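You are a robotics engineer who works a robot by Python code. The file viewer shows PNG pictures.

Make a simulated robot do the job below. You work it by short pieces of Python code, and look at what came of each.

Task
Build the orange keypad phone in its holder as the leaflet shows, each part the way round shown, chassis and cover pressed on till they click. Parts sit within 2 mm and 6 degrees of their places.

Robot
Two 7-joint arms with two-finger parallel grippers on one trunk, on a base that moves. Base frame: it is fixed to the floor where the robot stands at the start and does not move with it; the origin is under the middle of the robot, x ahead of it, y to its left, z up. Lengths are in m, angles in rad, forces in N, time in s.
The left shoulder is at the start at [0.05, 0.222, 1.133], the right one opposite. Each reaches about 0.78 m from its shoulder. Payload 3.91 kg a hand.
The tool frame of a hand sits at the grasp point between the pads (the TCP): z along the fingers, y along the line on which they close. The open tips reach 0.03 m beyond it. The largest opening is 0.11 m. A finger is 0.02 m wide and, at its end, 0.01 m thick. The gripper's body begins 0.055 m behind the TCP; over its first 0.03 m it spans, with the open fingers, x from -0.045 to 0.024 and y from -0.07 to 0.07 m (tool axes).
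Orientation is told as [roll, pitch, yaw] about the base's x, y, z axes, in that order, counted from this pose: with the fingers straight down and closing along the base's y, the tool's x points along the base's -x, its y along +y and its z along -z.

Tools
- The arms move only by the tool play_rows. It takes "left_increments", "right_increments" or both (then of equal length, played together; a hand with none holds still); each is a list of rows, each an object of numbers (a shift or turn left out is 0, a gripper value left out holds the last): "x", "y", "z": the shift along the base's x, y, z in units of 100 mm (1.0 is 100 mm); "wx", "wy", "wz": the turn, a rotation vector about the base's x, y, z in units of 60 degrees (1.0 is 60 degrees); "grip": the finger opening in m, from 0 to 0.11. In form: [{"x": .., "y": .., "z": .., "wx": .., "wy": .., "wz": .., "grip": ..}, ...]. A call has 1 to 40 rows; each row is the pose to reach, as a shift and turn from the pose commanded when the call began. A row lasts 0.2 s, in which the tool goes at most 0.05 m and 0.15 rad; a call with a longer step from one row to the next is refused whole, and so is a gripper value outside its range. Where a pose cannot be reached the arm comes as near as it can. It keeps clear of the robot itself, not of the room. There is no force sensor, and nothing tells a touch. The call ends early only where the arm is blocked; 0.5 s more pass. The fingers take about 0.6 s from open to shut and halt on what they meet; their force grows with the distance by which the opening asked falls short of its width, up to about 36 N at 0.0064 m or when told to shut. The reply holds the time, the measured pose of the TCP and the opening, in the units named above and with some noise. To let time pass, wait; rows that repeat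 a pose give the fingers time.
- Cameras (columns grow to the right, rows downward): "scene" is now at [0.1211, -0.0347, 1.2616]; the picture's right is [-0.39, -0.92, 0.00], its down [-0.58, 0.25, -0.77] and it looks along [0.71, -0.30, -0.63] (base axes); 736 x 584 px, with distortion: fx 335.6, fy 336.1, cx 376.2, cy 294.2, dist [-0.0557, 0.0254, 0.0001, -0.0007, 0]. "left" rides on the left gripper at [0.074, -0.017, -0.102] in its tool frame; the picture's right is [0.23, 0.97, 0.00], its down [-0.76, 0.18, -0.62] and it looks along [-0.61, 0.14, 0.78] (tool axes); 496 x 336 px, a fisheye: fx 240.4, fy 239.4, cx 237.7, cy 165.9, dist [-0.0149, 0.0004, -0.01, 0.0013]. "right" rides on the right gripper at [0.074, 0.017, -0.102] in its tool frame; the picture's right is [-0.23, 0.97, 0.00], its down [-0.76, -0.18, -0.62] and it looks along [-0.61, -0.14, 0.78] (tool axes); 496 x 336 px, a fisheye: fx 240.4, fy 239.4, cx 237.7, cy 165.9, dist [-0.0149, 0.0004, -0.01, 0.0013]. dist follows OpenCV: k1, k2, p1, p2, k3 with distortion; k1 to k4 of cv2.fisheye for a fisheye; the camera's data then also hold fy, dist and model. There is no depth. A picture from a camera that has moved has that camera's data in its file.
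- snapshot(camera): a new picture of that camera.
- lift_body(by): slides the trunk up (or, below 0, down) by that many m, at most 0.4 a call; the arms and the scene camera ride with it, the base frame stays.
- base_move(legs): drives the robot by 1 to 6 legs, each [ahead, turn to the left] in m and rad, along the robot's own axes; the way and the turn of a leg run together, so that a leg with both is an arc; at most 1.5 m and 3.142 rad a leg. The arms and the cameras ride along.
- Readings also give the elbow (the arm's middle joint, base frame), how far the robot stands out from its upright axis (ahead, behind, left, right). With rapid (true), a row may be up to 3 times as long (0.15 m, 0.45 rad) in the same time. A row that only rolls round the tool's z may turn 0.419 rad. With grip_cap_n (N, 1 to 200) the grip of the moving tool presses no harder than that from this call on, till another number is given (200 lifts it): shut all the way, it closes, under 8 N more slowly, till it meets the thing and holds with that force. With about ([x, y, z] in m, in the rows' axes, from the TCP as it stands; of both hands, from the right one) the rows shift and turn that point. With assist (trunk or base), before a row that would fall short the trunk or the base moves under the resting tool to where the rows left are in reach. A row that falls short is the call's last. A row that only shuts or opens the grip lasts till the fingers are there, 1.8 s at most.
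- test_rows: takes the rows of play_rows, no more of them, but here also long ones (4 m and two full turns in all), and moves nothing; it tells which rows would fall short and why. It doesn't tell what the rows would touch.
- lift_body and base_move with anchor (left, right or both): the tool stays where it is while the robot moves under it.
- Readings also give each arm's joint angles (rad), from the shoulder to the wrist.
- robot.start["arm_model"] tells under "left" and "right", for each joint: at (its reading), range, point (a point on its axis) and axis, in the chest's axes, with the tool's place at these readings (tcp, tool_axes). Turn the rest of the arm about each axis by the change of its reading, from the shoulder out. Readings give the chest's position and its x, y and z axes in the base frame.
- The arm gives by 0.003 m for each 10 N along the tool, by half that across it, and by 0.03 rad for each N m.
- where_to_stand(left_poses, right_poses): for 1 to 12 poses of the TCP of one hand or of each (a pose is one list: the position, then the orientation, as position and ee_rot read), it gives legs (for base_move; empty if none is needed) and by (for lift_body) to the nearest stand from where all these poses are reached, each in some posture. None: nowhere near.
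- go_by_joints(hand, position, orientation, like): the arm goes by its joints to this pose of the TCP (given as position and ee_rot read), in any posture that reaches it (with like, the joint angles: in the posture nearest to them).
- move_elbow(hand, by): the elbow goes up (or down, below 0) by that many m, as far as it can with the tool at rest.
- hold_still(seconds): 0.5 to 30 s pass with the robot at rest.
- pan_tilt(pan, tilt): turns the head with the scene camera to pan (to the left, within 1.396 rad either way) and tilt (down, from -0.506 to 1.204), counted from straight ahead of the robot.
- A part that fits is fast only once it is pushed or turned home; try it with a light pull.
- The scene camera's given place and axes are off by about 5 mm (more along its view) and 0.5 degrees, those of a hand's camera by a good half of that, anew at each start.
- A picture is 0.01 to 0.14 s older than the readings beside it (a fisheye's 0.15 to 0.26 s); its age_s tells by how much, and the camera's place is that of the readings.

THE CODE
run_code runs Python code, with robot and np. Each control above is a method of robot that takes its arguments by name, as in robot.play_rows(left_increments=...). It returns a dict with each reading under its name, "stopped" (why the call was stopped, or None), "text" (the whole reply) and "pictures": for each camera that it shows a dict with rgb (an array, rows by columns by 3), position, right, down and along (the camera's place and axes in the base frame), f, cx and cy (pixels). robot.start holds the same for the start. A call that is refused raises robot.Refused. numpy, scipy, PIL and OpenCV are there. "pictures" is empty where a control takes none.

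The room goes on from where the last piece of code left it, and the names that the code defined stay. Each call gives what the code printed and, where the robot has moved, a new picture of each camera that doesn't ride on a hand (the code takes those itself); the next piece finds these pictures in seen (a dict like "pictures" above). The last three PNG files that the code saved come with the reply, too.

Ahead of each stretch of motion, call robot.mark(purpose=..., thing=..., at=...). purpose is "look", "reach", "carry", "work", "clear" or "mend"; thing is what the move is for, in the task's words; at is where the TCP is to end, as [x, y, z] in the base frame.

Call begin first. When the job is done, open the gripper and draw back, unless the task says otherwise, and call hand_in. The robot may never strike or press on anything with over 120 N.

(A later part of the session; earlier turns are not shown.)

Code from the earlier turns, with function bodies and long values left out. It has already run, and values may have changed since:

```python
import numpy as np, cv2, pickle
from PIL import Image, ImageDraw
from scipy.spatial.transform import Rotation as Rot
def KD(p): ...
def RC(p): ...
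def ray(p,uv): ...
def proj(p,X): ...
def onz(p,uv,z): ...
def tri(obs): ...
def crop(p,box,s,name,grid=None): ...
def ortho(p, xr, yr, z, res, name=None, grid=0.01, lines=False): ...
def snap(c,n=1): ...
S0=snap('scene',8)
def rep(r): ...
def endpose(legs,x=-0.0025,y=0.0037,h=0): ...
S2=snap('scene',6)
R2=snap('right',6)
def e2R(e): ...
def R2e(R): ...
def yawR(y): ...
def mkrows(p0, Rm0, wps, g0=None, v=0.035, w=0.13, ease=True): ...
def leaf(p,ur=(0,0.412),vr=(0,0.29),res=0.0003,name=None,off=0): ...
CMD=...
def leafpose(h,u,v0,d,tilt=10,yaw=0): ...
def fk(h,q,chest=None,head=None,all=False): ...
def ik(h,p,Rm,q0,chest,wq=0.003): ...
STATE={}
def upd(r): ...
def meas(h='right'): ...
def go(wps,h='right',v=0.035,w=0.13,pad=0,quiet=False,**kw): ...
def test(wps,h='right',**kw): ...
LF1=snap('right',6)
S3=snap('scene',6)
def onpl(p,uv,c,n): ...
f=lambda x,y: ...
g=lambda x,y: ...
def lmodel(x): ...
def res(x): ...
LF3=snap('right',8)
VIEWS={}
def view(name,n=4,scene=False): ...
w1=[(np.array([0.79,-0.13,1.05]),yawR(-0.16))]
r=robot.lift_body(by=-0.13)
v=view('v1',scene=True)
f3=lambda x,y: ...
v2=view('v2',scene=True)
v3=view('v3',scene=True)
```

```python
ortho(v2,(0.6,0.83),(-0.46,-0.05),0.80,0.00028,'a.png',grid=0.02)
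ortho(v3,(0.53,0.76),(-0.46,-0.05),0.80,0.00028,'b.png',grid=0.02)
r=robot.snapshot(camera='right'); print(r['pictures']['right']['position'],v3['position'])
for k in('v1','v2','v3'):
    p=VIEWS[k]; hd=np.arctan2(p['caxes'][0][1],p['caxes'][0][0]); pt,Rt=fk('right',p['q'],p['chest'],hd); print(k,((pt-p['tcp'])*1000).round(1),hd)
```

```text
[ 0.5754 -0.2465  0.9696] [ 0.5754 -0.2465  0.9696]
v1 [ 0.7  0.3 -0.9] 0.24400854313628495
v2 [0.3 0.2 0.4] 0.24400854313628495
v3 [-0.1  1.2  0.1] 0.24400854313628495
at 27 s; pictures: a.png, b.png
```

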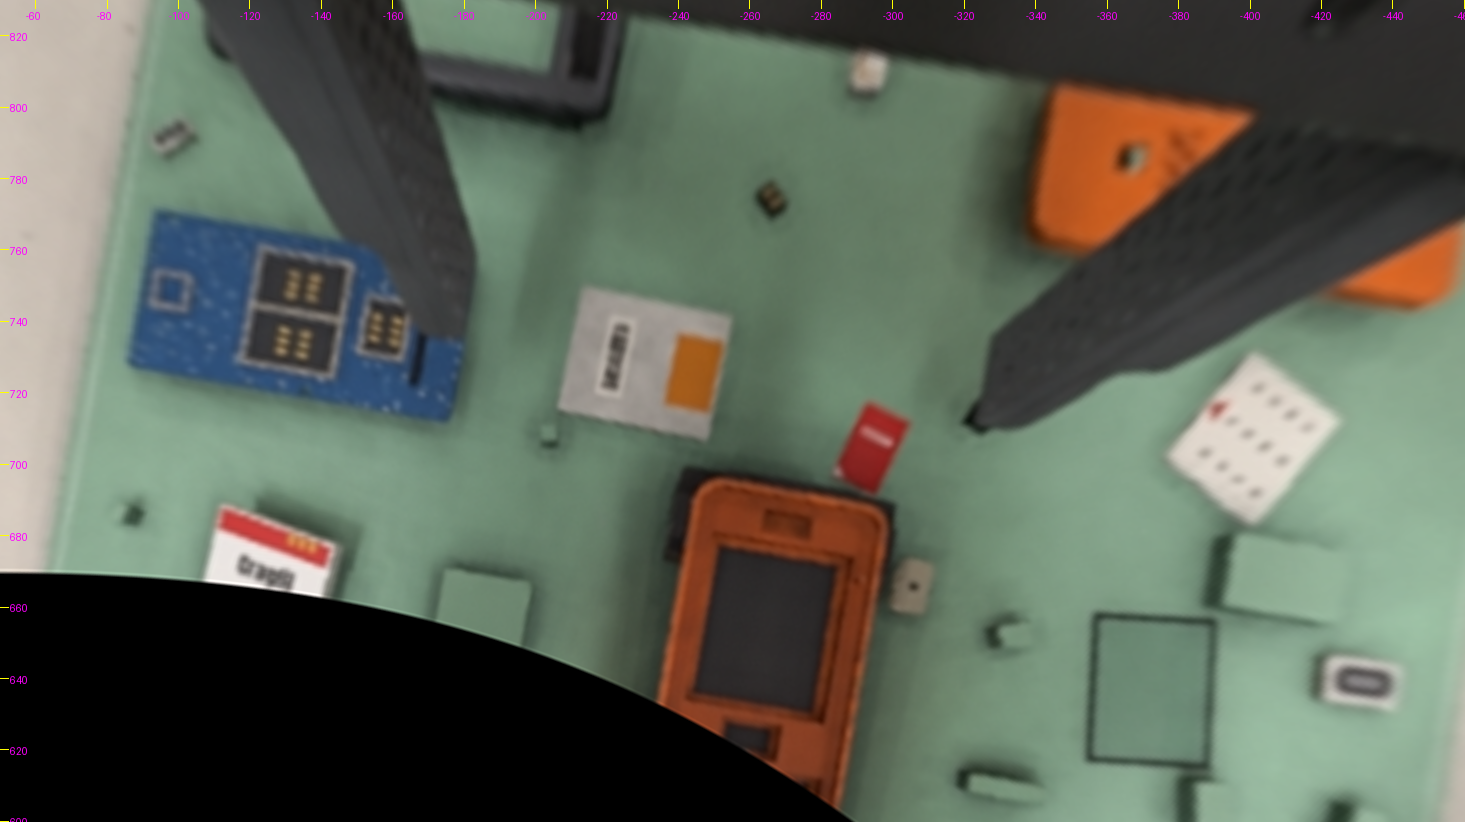

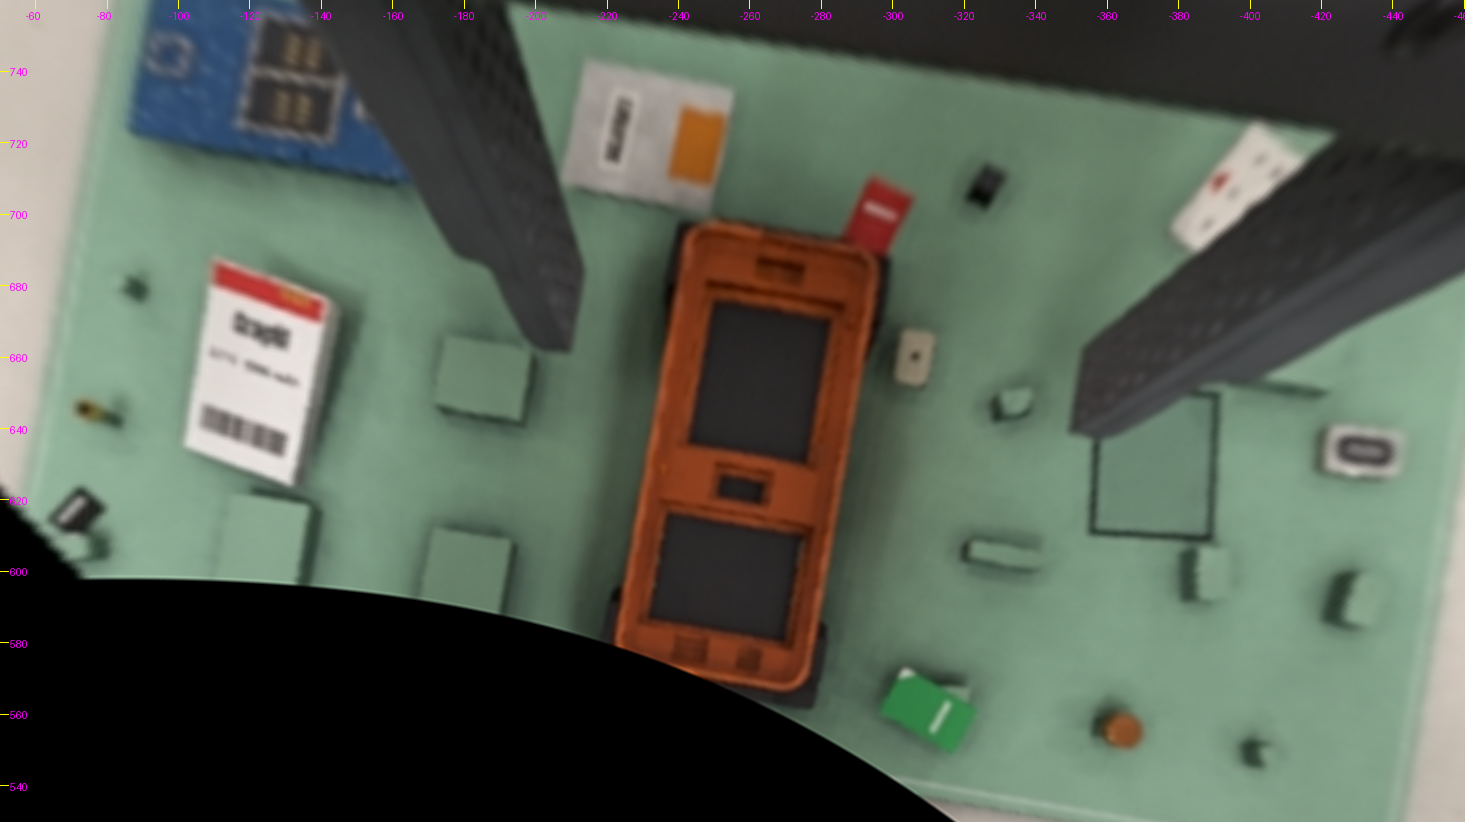

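```python
VIEWS['S2']=S2; VIEWS['S3']=S3; VIEWS['R2']=R2
src3='''
from scipy.ndimage import map_coordinates, gaussian_filter
def patch(p,X,r,res):
    n=int(round(r/res)); a=np.arange(-n,n+1)*res
    A,B=np.meshgrid(a,a,indexing='ij')
    uv=proj(p,np.stack([X[0]+A.ravel(),X[1]+B.ravel(),np.full(A.size,X[2])],1)).reshape(A.shape+(2,)).astype(np.float32)
    h,w=p['rgb'].shape[:2]
    if uv[...,0].min()<0 or uv[...,1].min()<0 or uv[...,0].max()>w-1 or uv[...,1].max()>h-1: return None
    return cv2.remap(p['rgb'].astype(np.float32),uv[...,0],uv[...,1],cv2.INTER_CUBIC)
def pixmm(p,X):
    u=proj(p,[X,X+np.array([.001,0,0]),X+np.array([0,.001,0])]); s=np.linalg.svd(u[1:]-u[0])[1]; return 1/np.sqrt(s[0]*s[1])
def match(pr,Xr,p,X,r,srch,res=0.0002):
    T=patch(pr,Xr,r,res)
    if T is None: return None
    I=None
    for s in (srch,srch/2,srch/4):
        I=patch(p,X,r+max(s,2*res),res)
        if I is not None: break
    if I is None: return None
    a,b=pixmm(pr,Xr)*1.15,pixmm(p,X)*1.15
    if b>a*1.1: T=cv2.GaussianBlur(T,(0,0),np.sqrt(b*b-a*a)/res/1000,borderType=cv2.BORDER_REPLICATE)
    elif a>b*1.1: I=cv2.GaussianBlur(I,(0,0),np.sqrt(a*a-b*b)/res/1000,borderType=cv2.BORDER_REPLICATE)
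    C=cv2.matchTemplate(I,T,cv2.TM_CCOEFF_NORMED); i,j=np.unravel_index(C.argmax(),C.shape)
    if i in(0,C.shape[0]-1) or j in(0,C.shape[1]-1): return None
    gx=np.array([C[i+1,j]-C[i-1,j],C[i,j+1]-C[i,j-1]])/2
    H=np.array([[C[i+1,j]-2*C[i,j]+C[i-1,j],(C[i+1,j+1]-C[i+1,j-1]-C[i-1,j+1]+C[i-1,j-1])/4],[0,C[i,j+1]-2*C[i,j]+C[i,j-1]]]); H[1,0]=H[0,1]
    d=np.clip(-np.linalg.solve(H,gx),-1,1); m=(C.shape[0]-1)/2
    Xn=np.array(X)+np.array([(i+d[0]-m)*res,(j+d[1]-m)*res,0])
    return proj(p,Xn)[0],C[i,j],Xn
def moved(p,x):
    q=dict(p); Rc=RC(p); q['position']=p['position']+Rc@x[:3]; R2_=Rc@Rot.from_rotvec(x[3:6]).as_matrix()
    q['right'],q['down'],q['along']=R2_.T; return q
'''
open('h3.py','w').write(src3); exec(src3)
def oa(px,py,x1=0.83,y1=-0.05,res=0.00028): return np.array([x1-py*res,y1-px*res,0.80])
FE={}
def addf(n,vn,Xo,z,r):
    uv=proj(VIEWS[vn],Xo)[0]; FE[n]=dict(ref=vn,uv=uv,X=onz(VIEWS[vn],uv,z)[0],r=r)
for n,px,py,r in [('b_cam',170,291,.008),('b_sim1',303,287,.007),('b_sim2',293,344,.007),('b_sd',382,330,.006),('d_lab',616,356,.011),('d_tab',694,373,.012),('ear',771,200,.006),('usb',173,137,.007),('rsim',876,440,.007),('navi',912,586,.006),('k_tri',1217,410,.006),('k_c',1256,440,.012),('k_l',1185,456,.008),('spk',1362,682,.009),('l1',1095,616,.005),('l2',1214,622,.005),('l3',1208,766,.005),('l4',1089,760,.005),('ped1',549,435,.005),('ped2',1010,633,.007),('bat_t',266,572,.005),('bat_r',306,543,.006),('cov_h',1132,158,.006),('b_c1',133,362,.005),('b_c2',450,417,.005)]:
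    addf(n,'v2',oa(px,py),0.785,r)
for n,px,py,r,z in [('gsim',940,716,.007,.785),('gsimc',906,677,.004,.785),('vib',1122,731,.006,.787),('bat_bar',243,430,.011,.787),('bat_v',254,367,.009,.787),('sd',78,508,.007,.785),('p_navi',741,489,.009,.797),('p_ear',779,268,.008,.798),('p_usb',690,650,.006,.798),('p_mic',748,660,.005,.798),('p_w1',712,305,.004,.796),('p_w2',828,320,.004,.796),('p_w3',806,460,.004,.796),('p_w4',690,443,.004,.796),('p_k1',668,515,.004,.796),('p_k2',801,534,.004,.796),('p_k3',783,640,.004,.796),('p_k4',651,620,.004,.796)]:
    addf(n,'v3',oa(px,py,0.76),z,r)
ob=lambda px,py:np.array([0.9-py*0.00025,-0.03-px*0.00025,0.80])
for n,px,py,r,z in [('c_led',333,217,.008,.788),('c_vib',398,167,.007,.788),('c_ant',735,235,.008,.788)]:
    addf(n,'v1',ob(px,py),z,r)
use=['v1','v2','v3','R2','S2','S3','v1_s','v3_s']
CV={k:VIEWS[k] for k in use}
OBS={}
def matchall(vs,srch,thr=0.85,fs=None):
    for n,F in FE.items():
        if fs is not None and n not in fs: continue
        if F.get('gone'): continue
        Xr=onz(CV[F['ref']],F['uv'],F['X'][2])[0]
        OBS[(F['ref'],n)]=F['uv']
        for k in vs:
            if k==F['ref']: continue
            OBS.pop((k,n),None)
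            if pixmm(CV[k],Xr)>1.3 and F['r']<0.0055: continue
            m=match(CV[F['ref']],Xr,CV[k],F['X'],F['r'],srch)
            if m is not None and m[1]>thr: OBS[(k,n)]=m[0]
matchall(use,0.012,0.8)
for k in use: print(k,[(n,tuple((uv-proj(CV[k],FE[n]['X'])[0]).round(0).astype(int).tolist())) for (kk,n),uv in OBS.items() if kk==k and FE[n]['ref']!=k])
```

```text
v1 [('b_cam', (-4, -1)), ('b_sim1', (-3, -1)), ('b_sim2', (-3, -1)), ('b_sd', (-3, 0)), ('d_lab', (1, 0)), ('d_tab', (1, 0)), ('ear', (2, 1)), ('rsim', (1, 1)), ('navi', (-1, 1)), ('k_tri', (0, 1)), ('k_c', (1, 1)), ('k_l', (0, 1)), ('ped2', (0, 1)), ('cov_h', (-3, -1)), ('b_c1', (-2, -1)), ('b_c2', (-2, 0)), ('p_w1', (-3, 0))]
v2 [('p_w1', (-3, 0)), ('p_w2', (-3, 0)), ('p_w3', (-3, -1))]
v3 [('b_cam', (2, 1)), ('b_sim1', (2, 1)), ('b_sim2', (2, 1)), ('d_lab', (1, -1)), ('d_tab', (1, -1)), ('usb', (2, -1)), ('rsim', (1, -1)), ('navi', (2, -1)), ('k_tri', (1, 0)), ('k_l', (2, 0)), ('spk', (1, 0)), ('l2', (0, -1)), ('l3', (0, -9)), ('l4', (1, -1)), ('bat_r', (4, 4))]
R2 [('d_lab', (0, 0)), ('d_tab', (0, 0)), ('ear', (0, 0)), ('rsim', (0, 0)), ('navi', (1, 1)), ('k_tri', (1, 0)), ('k_c', (1, 1)), ('k_l', (1, 1)), ('spk', (2, 1)), ('ped2', (-5, -2)), ('bat_r', (2, 2)), ('cov_h', (5, -1)), ('bat_bar', (-2, 0)), ('bat_v', (-2, -1)), ('sd', (-1, 1)), ('p_navi', (0, 1)), ('c_led', (1, -1)), ('c_vib', (2, -1)), ('c_ant', (3, 0))]
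S2 [('ped2', (2, -7)), ('sd', (-1, -7)), ('c_ant', (-3, 2))]
S3 [('ped2', (2, -6)), ('sd', (-1, -7)), ('c_ant', (-3, 2))]
v1_s [('navi', (7, 0)), ('ped2', (6, 4)), ('c_ant', (-4, -3))]
v3_s [('navi', (8, 0)), ('k_tri', (0, -2)), ('c_ant', (-4, -1))]
at 27 s; pictures: none, as the robot has not moved
```

```python
for k in ['S2','S3','v1_s','v3_s']:
    for key in [kk for kk in OBS if kk[0]==k]: OBS.pop(key)
seed={'l1':g(963,412),'l2':g(1053,394),'l3':g(1111,488),'l4':g(1022,513),'k_tri':g(966,268),'spk':g(1181,400),'navi':g(808,432),'d_lab':g(508,349),'bat_bar':g(261,637),'vib':g(1128,648),'usb':g(113,301),'b_cam':g(142,386),'c_led':g(163,186),'sd':g(92,760),'cov_h':g(815,152)}
for n,uv in seed.items(): OBS[('S2',n)]=np.array(uv); print(n,(np.array(uv)-proj(S2,FE[n]['X'])[0]).round(1))
from scipy.sparse import lil_matrix
MO={'h':np.zeros(6),'s':np.zeros(6)}; DV={}
def kind(k): return 'h' if VIEWS[k]['model']=='fisheye' else 's'
def ba(sp=0.0008,sr=0.0015,verbose=True,fixmount=False):
    vs=sorted({k for k,n in OBS}); cnt={}
    for k,n in OBS: cnt[n]=cnt.get(n,0)+1
    fs=[n for n in FE if cnt.get(n,0)>=1]
    x0=np.r_[MO['h'],MO['s'],np.concatenate([DV.get(k,np.zeros(6)) for k in vs]),np.concatenate([FE[n]['X'] for n in fs])]
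    oi={k:[n for n in fs if (k,n) in OBS] for k in vs}; UV={k:np.array([OBS[(k,n)] for n in oi[k]]) for k in vs}; ID={k:[fs.index(n) for n in oi[k]] for k in vs}
    nv_=len(vs); o=12+6*nv_; z0=np.array([FE[n]['X'][2] for n in fs])
    def cams(x): return {k:moved(moved(VIEWS[k],x[0:6] if kind(k)=='h' else x[6:12]),x[12+6*i:18+6*i]) for i,k in enumerate(vs)}
    def fun(x):
        C=cams(x); X=x[o:].reshape(-1,3); r=[]
        for k in vs: r.append(((proj(C[k],X[ID[k]])-UV[k])/0.2).ravel())
        r.append(x[:12]/np.array([.003]*3+[.005]*3+[.006,.006,.012]+[.009]*3)); r.append(x[12:o]/np.tile([sp]*3+[sr]*3,nv_)); r.append((X[:,2]-z0)/0.02)
        return np.concatenate(r)
    m=len(fun(x0)); Sp=lil_matrix((m,len(x0)),dtype=int); row=0
    for i,k in enumerate(vs):
        for j in ID[k]:
            c0=0 if kind(k)=='h' else 6
            Sp[row:row+2,c0:c0+6]=1; Sp[row:row+2,12+6*i:18+6*i]=1; Sp[row:row+2,o+3*j:o+3*j+3]=1; row+=2
    no=row
    for c in range(o): Sp[row,c]=1; row+=1
    for j in range(len(fs)): Sp[row,o+3*j+2]=1; row+=1
    from scipy.optimize._numdiff import approx_derivative, group_columns
    Sp=Sp.tocsr(); grp=group_columns(Sp); x=x0.copy()
    for it in range(8):
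        r=fun(x); J=approx_derivative(fun,x,method='2-point',abs_step=1e-7,sparsity=(Sp,grp)).toarray()
        w=np.ones(m); e=np.hypot(r[0:no:2],r[1:no:2]); w[:no]=np.repeat(1/(1+(e/2.5)**2) if it>1 else 1/np.sqrt(1+(e/8)**2),2)
        H=J.T@(J*w[:,None]); x=x-np.linalg.solve(H,J.T@(w*r))
    r=fun(x); cov=np.sqrt(np.diag(np.linalg.inv(H)))
    MO['h'],MO['s']=x[:6].copy(),x[6:12].copy(); C=cams(x)
    for i,k in enumerate(vs): DV[k]=x[12+6*i:18+6*i].copy(); CV[k]=C[k]
    for j,n in enumerate(fs): FE[n]['X']=x[o+3*j:o+3*j+3].copy(); FE[n]['sd']=cov[o+3*j:o+3*j+3]
    for k in VIEWS:
        if k not in vs: CV[k]=moved(VIEWS[k],MO[kind(k)])
    if verbose:
        print('hand',(MO['h']*1000).round(1),'+-',(cov[:6]*1000).round(1),'\nscene',(MO['s']*1000).round(1),'+-',(cov[6:12]*1000).round(1))
        for k in vs:
            e=np.linalg.norm(proj(CV[k],np.array([FE[n]['X'] for n in oi[k]]))-UV[k],axis=1)
            print(k,len(e),'med',np.median(e).round(2),'d',(DV[k]*1000).round(1),[n for n,a in zip(oi[k],e) if a>0.8])
ba()
for it in range(2):
    matchall(use,0.003,0.85); ba(verbose=it==1)
for n,F in FE.items(): print(n,(F['X']*1000).round(1),(F['sd']*1000).round(1),sum(1 for k in OBS if k[1]==n))
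```

```text
l1 [-3.7 -5.9]
l2 [-4.1 -5.4]
l3 [-5.  -6.2]
l4 [-3.6 -6. ]
k_tri [-4.4 -5.1]
spk [-5.8 -5.7]
navi [-3.8 -5.8]
d_lab [-2.7 -4.9]
bat_bar [ 0.8 -7.4]
vib [-6.2 -8.6]
usb [-2.9 -4.9]
b_cam [ 0.  -6.8]
c_led [-2.5 -6.6]
sd [-1.6 -6.1]
cov_h [-5.3 -5. ]
hand [ 1.3 -2.   0.6 -2.9  3.7  2.1] +- [2.2 2.1 2.3 3.3 3.1 3.4] 
scene [ -5.2   1.7  -2.2 -13.6  11.5   0.1] +- [3.  2.8 3.2 4.1 4.  3.8]
R2 19 med 0.1 d [-0.2  0.2 -1.1 -0.2  0.6  0.9] ['bat_r']
S2 15 med 0.2 d [-0.1  0.  -0.  -0.4  0.3  0. ] []
v1 20 med 0.09 d [-0.8 -0.8  0.   0.5 -1.1  0.2] []
v2 28 med 0.08 d [ 0.9 -0.  -0.2  0.5  1.1 -0.8] ['ped2']
v3 33 med 0.07 d [ 0.2  0.5  1.3 -1.1 -0.3 -0.2] ['l3']
hand [ 1.7 -0.6 -0.  -3.2  2.9  2.6] +- [2.1 2.1 2.3 3.1 3.  3.3] 
scene [ -1.8   1.4  -2.2 -12.3   6.6   1.5] +- [2.7 2.5 2.9 3.3 3.3 3.4]
R2 16 med 0.11 d [-0.1  0.2 -0.9  0.1  0.3  0.5] []
S2 17 med 0.1 d [-0.2 -0.4  0.   0.1  0.5 -0.3] []
S3 17 med 0.11 d [ 0.1 -0.3 -0.1  0.2  0.  -0.2] []
v1 20 med 0.07 d [-1.  -0.7  0.   0.7 -1.3  0.1] []
v1_s 15 med 0.07 d [ 0.1  0.3 -0.1 -0.4 -0.2 -0. ] []
v2 28 med 0.08 d [ 0.9 -0.1 -0.3 -0.1  1.4 -0.6] []
v3 32 med 0.05 d [ 0.3  0.6  1.2 -1.  -0.1  0.2] []
v3_s 9 med 0.11 d [-0.   0.4  0.1 -0.2 -0.   0.5] []
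b_cam [753.8 -89.4 793.5] [2.2 2.2 2.3] 3
b_sim1 [ 755.6 -127.7  792.5] [2.2 2.1 2.3] 3
b_sim2 [ 739.  -124.7  792.4] [2.2 2.1 2.3] 3
b_sd [ 743.  -150.9  792.6] [2.2 2.1 2.3] 2
d_lab [ 738.3 -219.6  786.2] [2.2 2.1 2.3] 8
d_tab [ 733.2 -243.2  785.9] [2.2 2.1 2.3] 7
ear [ 787.  -267.   784.7] [2.2 2.1 2.3] 6
usb [806.4 -83.7 784.8] [2.3 2.2 2.4] 6
rsim [ 713.6 -298.8  784.4] [2.2 2.1 2.3] 6
navi [ 668.6 -308.2  787.5] [2.2 2.1 2.3] 6
k_tri [ 722. -401.  786.] [2.2 2.1 2.4] 7
k_c [ 713.1 -412.4  786.1] [2.2 2.1 2.4] 6
k_l [ 708.  -390.8  786.6] [2.2 2.1 2.4] 6
spk [ 640.1 -441.9  788. ] [2.3 2.2 2.4] 8
l1 [ 660.  -365.6  784.1] [ 2.7 16.1 20. ] 1
l2 [ 658.2 -401.6  784.2] [2.3 2.3 2.5] 2
l3 [ 615.6 -393.6  791.5] [2.3 2.4 2.7] 2
l4 [ 616.2 -363.4  784.3] [2.3 2.2 2.5] 2
ped1 [ 714.9 -199.2  785. ] [ 7.6  2.6 20. ] 1
ped2 [ 654.6 -336.9  788.6] [2.2 2.2 2.5] 2
bat_t [ 673.1 -113.1  785. ] [ 3.6 10.9 20. ] 1
bat_r [ 679.2 -132.2  799.7] [2.2 2.2 2.4] 2
cov_h [ 789.4 -366.   797.5] [2.2 2.1 2.4] 6
b_c1 [734.1 -77.3 791.7] [2.3 2.2 2.4] 2
b_c2 [ 717.9 -170.5  791.3] [2.2 2.1 2.3] 2
gsim [ 560.6 -316.7  785. ] [ 2.9  8.2 20. ] 1
gsimc [ 572.4 -306.4  785. ] [ 2.4  7.1 20. ] 1
vib [ 556.9 -366.9  791.9] [ 3.3 14.1 20. ] 1
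bat_bar [ 644.8 -110.6  792.1] [2.3 2.2 2.3] 6
bat_v [ 661.2 -117.   797. ] [2.3 2.2 2.3] 6
sd [623.9 -55.1 785.5] [2.3 2.3 2.3] 5
p_navi [ 624.7 -255.4  801.9] [2.2 2.1 2.6] 2
p_ear [ 688.4 -266.4  798. ] [13.3  3.3 20. ] 1
p_usb [ 580.4 -241.2  798. ] [ 2.3  2.2 20. ] 1
p_mic [ 577.6 -257.6  798. ] [ 2.3  2.6 20. ] 1
p_w1 [ 676.7 -247.5  800.2] [2.2 2.1 2.3] 3
p_w2 [ 671.9 -279.6  801.1] [2.2 2.1 2.3] 2
p_w3 [ 632.6 -273.2  802.3] [2.2 2.1 2.3] 2
p_w4 [ 639.6 -241.2  796. ] [ 7.6  2.1 20. ] 1
p_k1 [ 619.  -234.9  796. ] [ 5.4  2.4 20. ] 1
p_k2 [ 613.5 -272.9  796. ] [ 4.8  3.9 20. ] 1
p_k3 [ 583.3 -267.7  796. ] [ 2.4  3.4 20. ] 1
p_k4 [ 589.  -230.1  796. ] [ 2.7  2.8 20. ] 1
c_led [ 846.9 -112.2  797.8] [2.3 2.2 2.5] 5
c_vib [ 858.9 -128.2  798.3] [2.3 2.2 2.4] 6
c_ant [ 842.2 -213.2  797.9] [2.2 2.1 2.4] 6
at 27 s; pictures: none, as the robot has not moved
```

```python
src4='''
def sharpen(rgb,sig=1.0,k=0.02):
    a=np.pad(rgb.astype(np.float64),((16,16),(16,16),(0,0)),mode='reflect'); h,w=a.shape[:2]
    fy=np.fft.fftfreq(h)[:,None]; fx=np.fft.rfftfreq(w)[None,:]
    G=np.exp(-2*np.pi**2*sig**2*(fx**2+fy**2)); Wn=G*(1+k)/(G*G+k)
    o=np.stack([np.fft.irfft2(np.fft.rfft2(a[...,c])*Wn,(h,w)) for c in range(3)],-1)
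    return o[16:-16,16:-16].astype(np.float32)
def frame(o,yaw):
    return np.array(o,float),np.array([np.cos(yaw),np.sin(yaw),0]),np.array([-np.sin(yaw),np.cos(yaw),0])
def orth(p,o,yaw,ar,br,res,name=None,grid=5,sh=True,gain=1.0,gam=1.0,polys=(),lines=False):
    # mm; picture up = +a, left = +b
    o,ea,eb=frame(o,yaw)
    A,B=np.meshgrid(np.arange(ar[1],ar[0],-res)-res/2,np.arange(br[1],br[0],-res)-res/2,indexing='ij')
    X=o+(A[...,None]*ea+B[...,None]*eb)/1000
    uv=proj(p,X.reshape(-1,3)).reshape(A.shape+(2,)).astype(np.float32)
    src=sharpen(p['rgb']) if sh else p['rgb'].astype(np.float32)
    a=cv2.remap(src,uv[...,0],uv[...,1],cv2.INTER_LANCZOS4)
    a=255*np.clip(a*gain/255,0,1)**gam
    im=Image.fromarray(a.astype(np.uint8)); d=ImageDraw.Draw(im,'RGBA')
    if grid:
        for x in np.arange(np.ceil(ar[0]/grid)*grid,ar[1],grid):
            r=(ar[1]-x)/res; d.line([0,r,im.width if lines else 8,r],fill=(255,255,0,60 if lines else 255)); d.text((10,r-5),'%g'%x,fill=(255,255,0))
        for y in np.arange(np.ceil(br[0]/grid)*grid,br[1],grid):
            c=(br[1]-y)/res; d.line([c,0,c,im.height if lines else 8],fill=(255,255,0,60 if lines else 255)); d.text((c-6,10),'%g'%y,fill=(255,255,0))
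    for Pw,col in polys:
        Pw=np.array(Pw); c=p['position']; Q=c+(Pw-c)*((o[2]-c[2])/(Pw[:,2]-c[2]))[:,None]-o
        pts=[((br[1]-q@eb*1000)/res,(ar[1]-q@ea*1000)/res) for q in Q]
        d.line(pts+pts[:1],fill=col,width=1)
    if name: im.save(name)
    return im
def hcat(ims,name):
    W=sum(i.width+4 for i in ims); H=max(i.height for i in ims); o=Image.new('RGB',(W,H)); x=0
    for i in ims: o.paste(i,(x,0)); x+=i.width+4
    o.save(name)
def rectw(o,yaw,a0,a1,b0,b1,dz=0):
    o,ea,eb=frame(o,yaw); return np.array([o+(a*ea+b*eb+np.array([0,0,dz]))/1000 for a,b in((a0,b0),(a0,b1),(a1,b1),(a1,b0))])
'''
open('h4.py','w').write(src4); exec(src4)
PO=np.array([0.634,-0.2565,0.803]); PY=-0.16
hcat([orth(CV[k],PO,PY,(-68,68),(-34,34),0.13,gain=1.4) for k in('v2','v3','v1')],'a.png')
hcat([orth(CV[k],PO,PY,(-68,68),(-34,34),0.13,gain=1.4) for k in('R2','v1_s','S3')],'b.png')
```

```text
at 27 s; pictures: a.png, b.png
```

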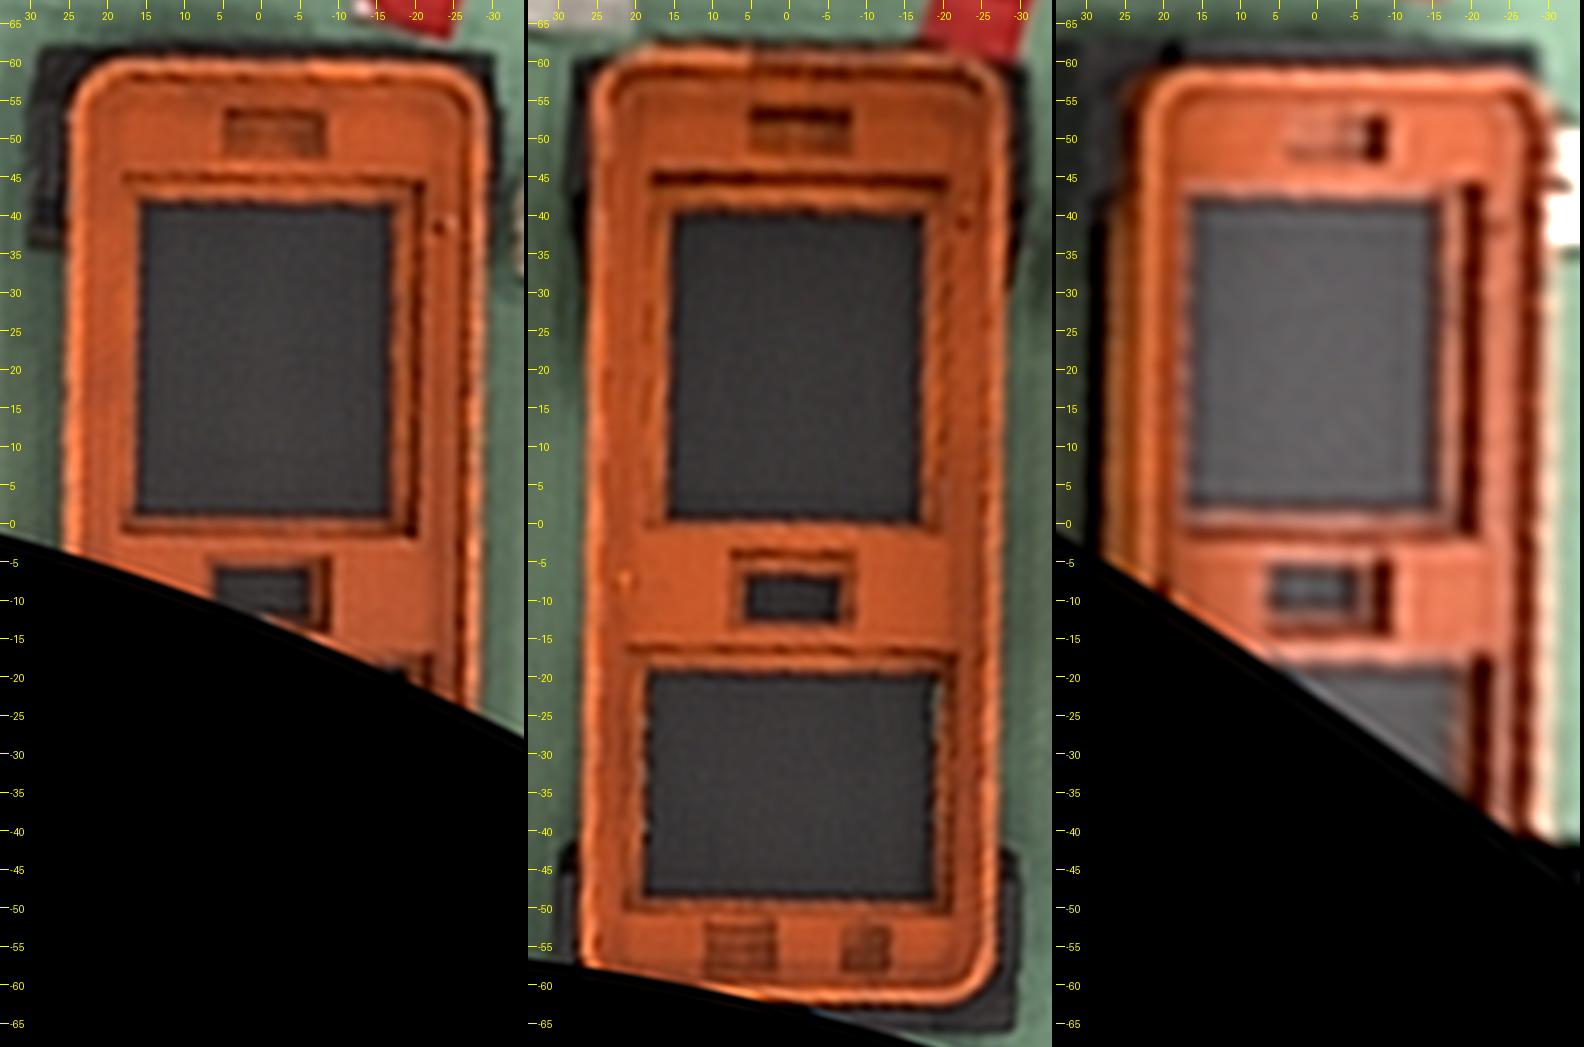

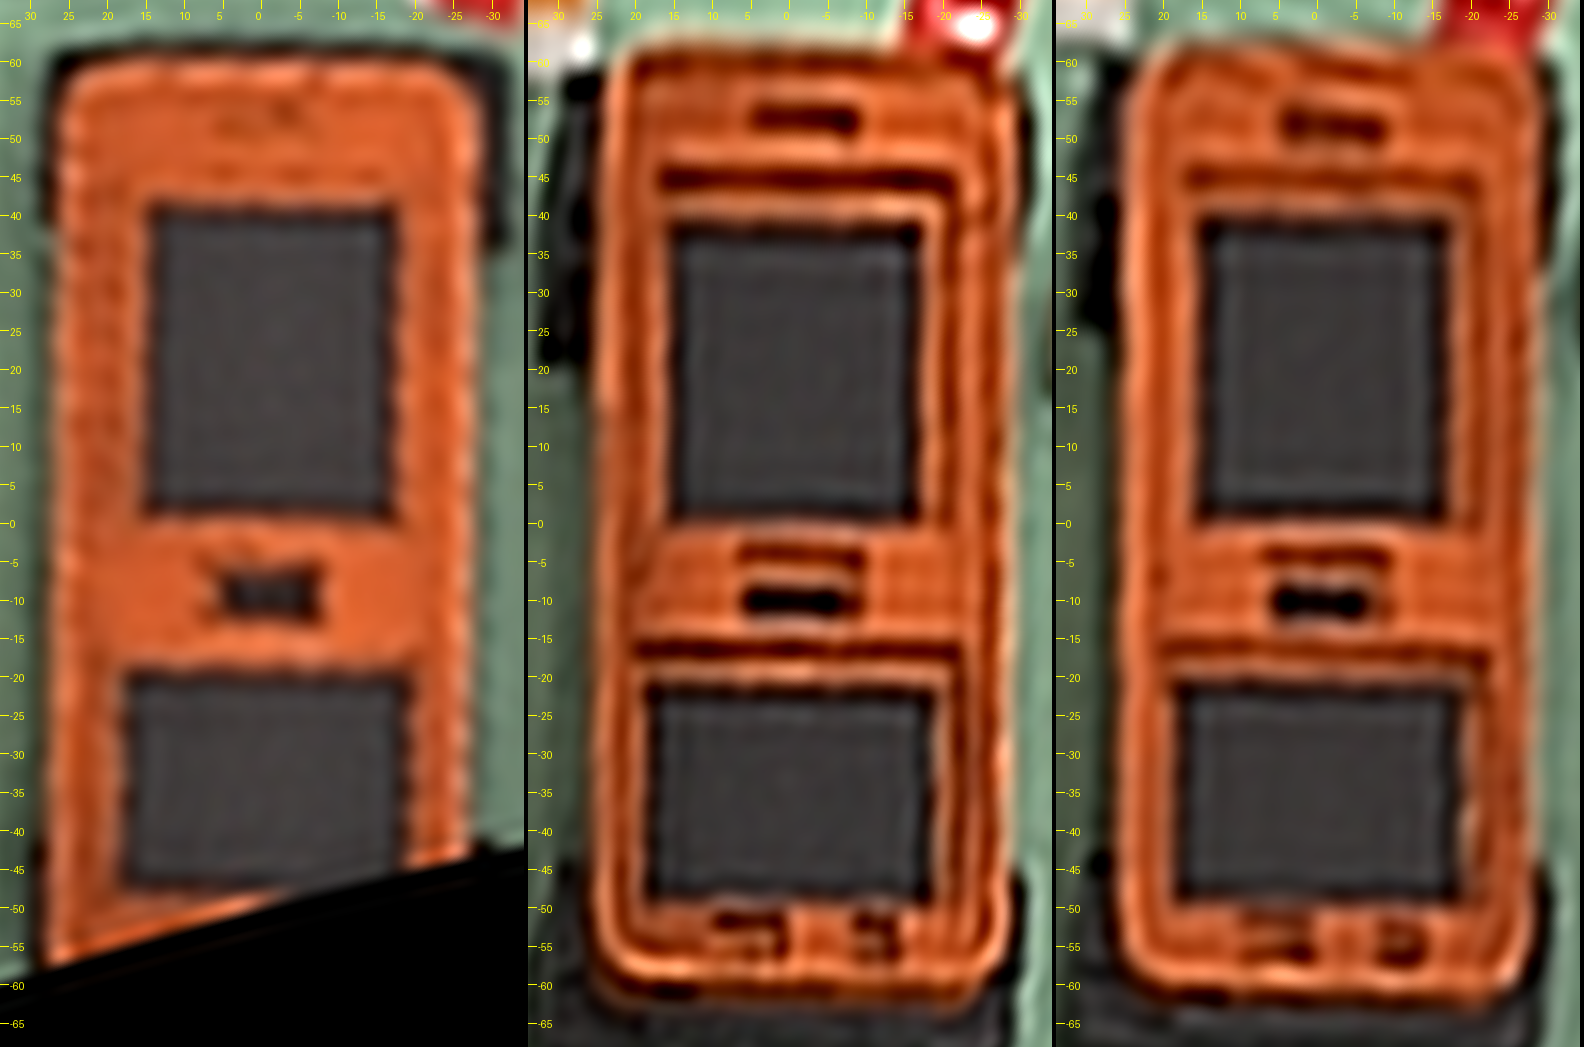

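```python
hcat([orth(CV['v2'],[0.637,-0.381,0.7845],-0.03,(-30,30),(-26,26),0.1,grid=2),orth(CV['v2'],[0.7355,-0.2295,0.786],-0.16,(-30,30),(-26,26),0.1,grid=2),orth(CV['v2'],[0.713,-0.413,0.786],0.85,(-30,30),(-26,26),0.1,grid=2)],'a.png')
hcat([orth(CV[k],[0.6686,-0.3082,0.7875],-0.16,(-16,16),(-16,20),0.07,grid=2) for k in('v2','v3','v1_s')],'b.png')
hcat([orth(CV['v3'],PO,PY,(-24,8),(-30,30),0.07,gain=1.4,grid=2),orth(CV['v2'],PO,PY,(-10,64),(-30,30),0.085,gain=1.4,grid=2)],'c.png')
```

```text
at 27 s; pictures: a.png, b.png, c.png
```

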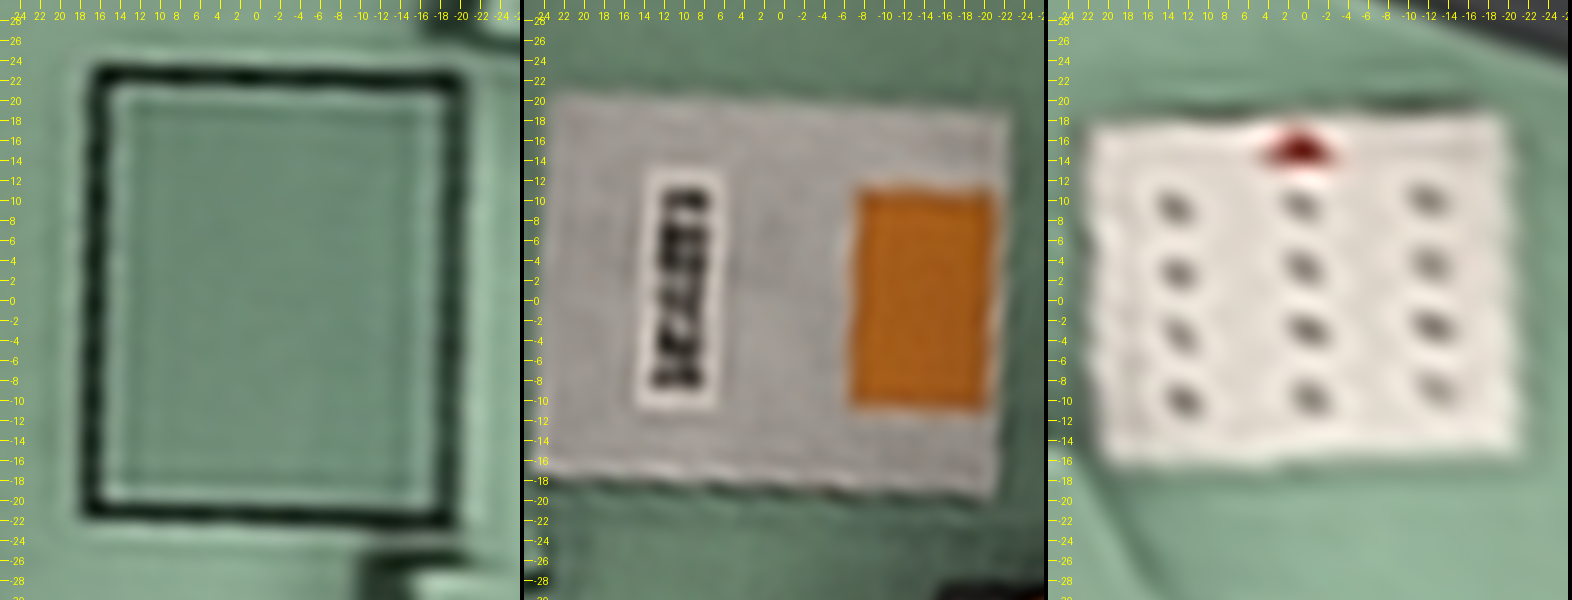

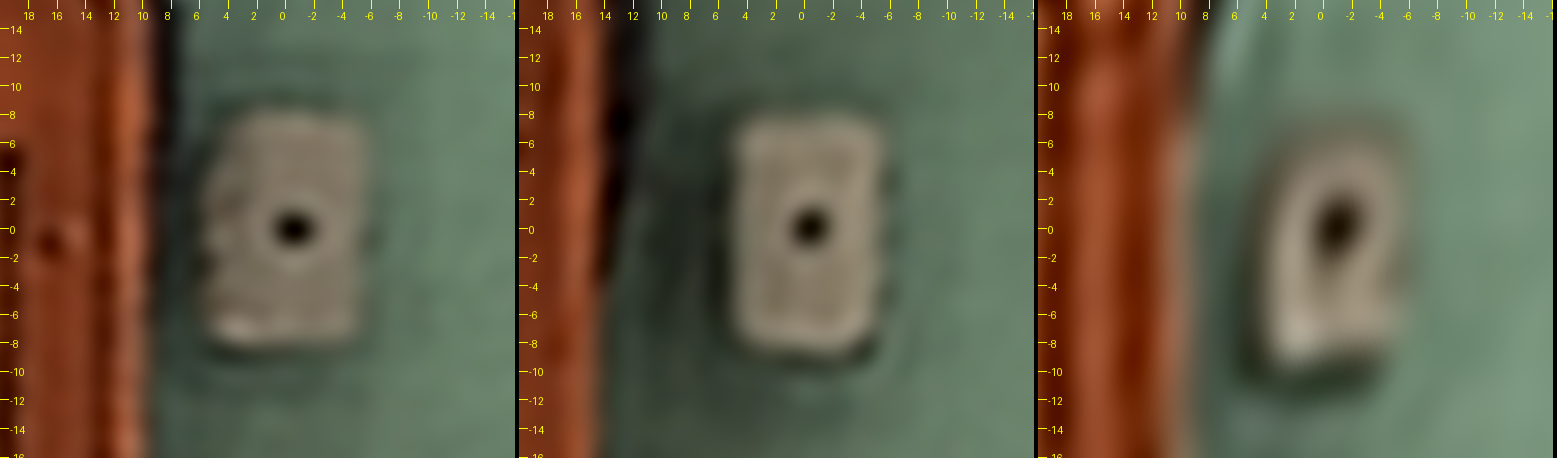

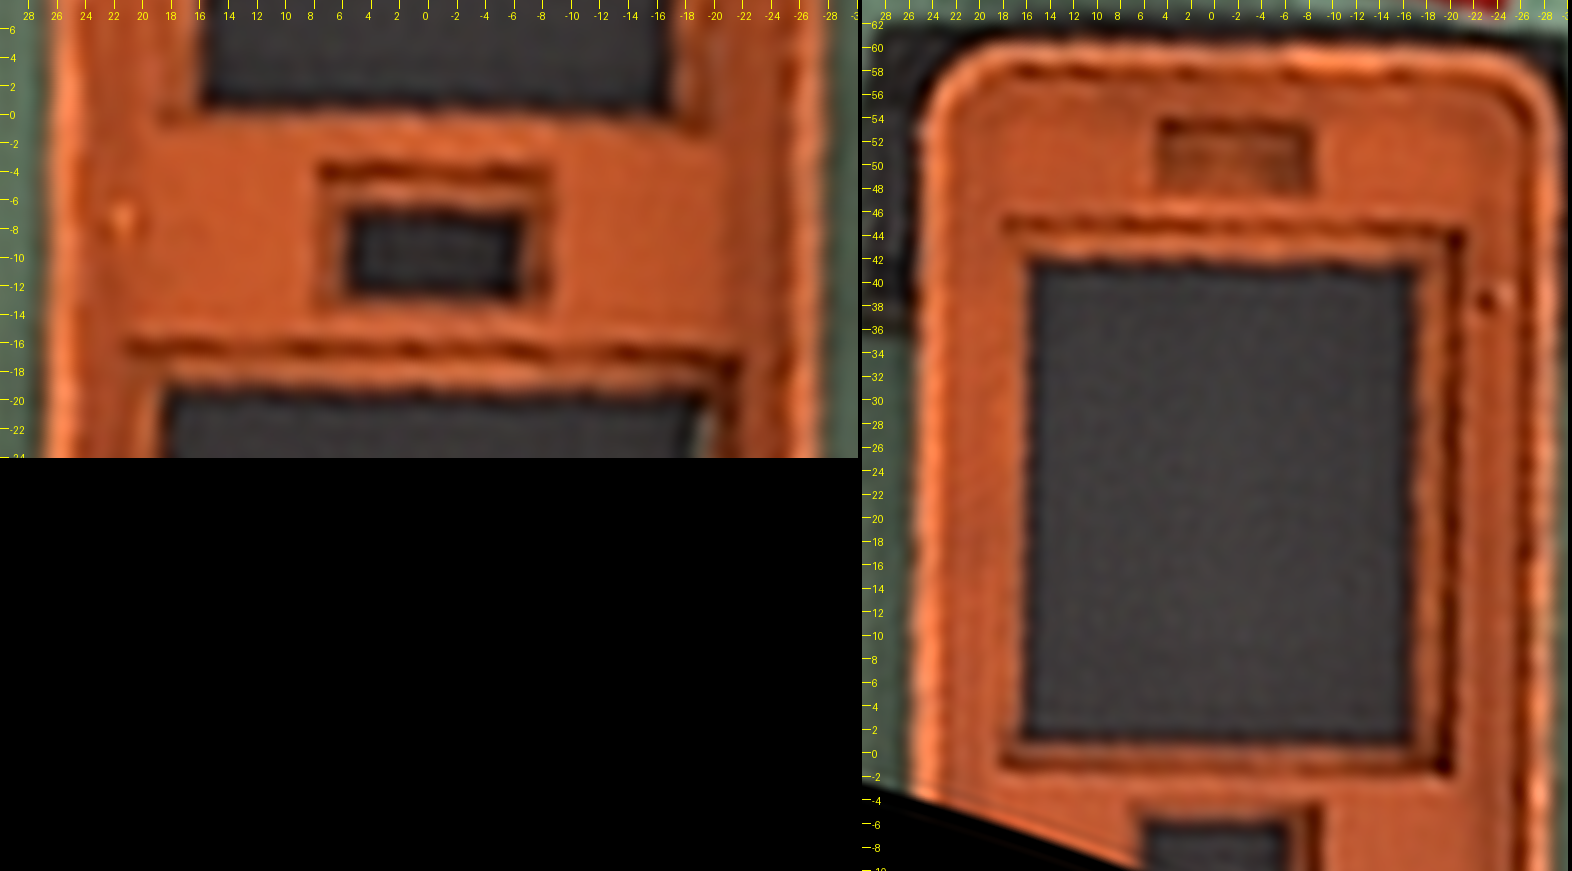

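```python
# camera in tool frame
Rs=[];ts=[]
for k in ['v1','v2','v3']:
    p=VIEWS[k]; Rs.append(p['R'].T@RC(p)); ts.append(p['R'].T@(p['position']-p['tcp']))
    print(k,(p['R'].T@(CV[k]['position']-p['tcp'])*1000).round(1),(Rot.from_matrix(p['R'].T@RC(CV[k])@Rs[0].T).as_rotvec()*1000).round(1))
Rct=Rot.from_matrix(Rs).mean().as_matrix(); tct=np.array([0.0738,0.0165,-0.1025])
def toolcam(p,Rc=None,tc=None):
    q=dict(p); Rc=Rct if Rc is None else Rc; q['position']=tct if tc is None else tc; q['right'],q['down'],q['along']=Rc.T; return q
def overlay(p,box,s,polys,name=None,sh=True,gain=1,gam=1,grid=10):
    a=sharpen(p['rgb']) if sh else p['rgb']; a=255*np.clip(a*gain/255,0,1)**gam
    im=crop(a,box,s,None,grid); d=ImageDraw.Draw(im)
    for Pw,col in polys:
        uv=(proj(p,Pw)-np.array(box[:2])+.5)*s; pts=[tuple(x) for x in uv]
        if len(pts)==1: x,y=pts[0]; d.ellipse([x-2,y-2,x+2,y+2],outline=col)
        else: d.line(pts+pts[:1],fill=col)
    if name: im.save(name)
    return im
def fingers(gap):
    o=[]
    for s in(1,-1):
        o.append(([[.01,s*gap/2,.03],[-.01,s*gap/2,.03],[-.01,s*gap/2,0],[.01,s*gap/2,0]],'red'))
        o.append(([[.01,s*gap/2,.03],[-.01,s*gap/2,.03],[-.01,s*(gap/2+.01),.03],[.01,s*(gap/2+.01),.03]],'yellow'))
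    return o
tc=toolcam(LF3)
hcat([overlay(toolcam(LF1),(100,120,180,200),10,fingers(.1098),gam=.6),overlay(toolcam(v3),(310,85,390,165),10,fingers(.1098),gam=.6)],'a.png')
hcat([overlay(VIEWS['v1_s'],(225,150,265,235),12,[],gam=.7),overlay(VIEWS['v1_s'],(315,150,355,235),12,[],gam=.7),overlay(S0,(20,205,150,340),6,[],gam=.7)],'b.png')
```

```text
v1 [  73.4   17.4 -100.7] [-2.3 -3.1  1.2]
v2 [  73.5   19.2 -103.7] [-2.  -3.1  0.9]
v3 [  72.1   19.5 -102.5] [-3.6 -3.5  0.6]
at 27 s; pictures: a.png, b.png
```

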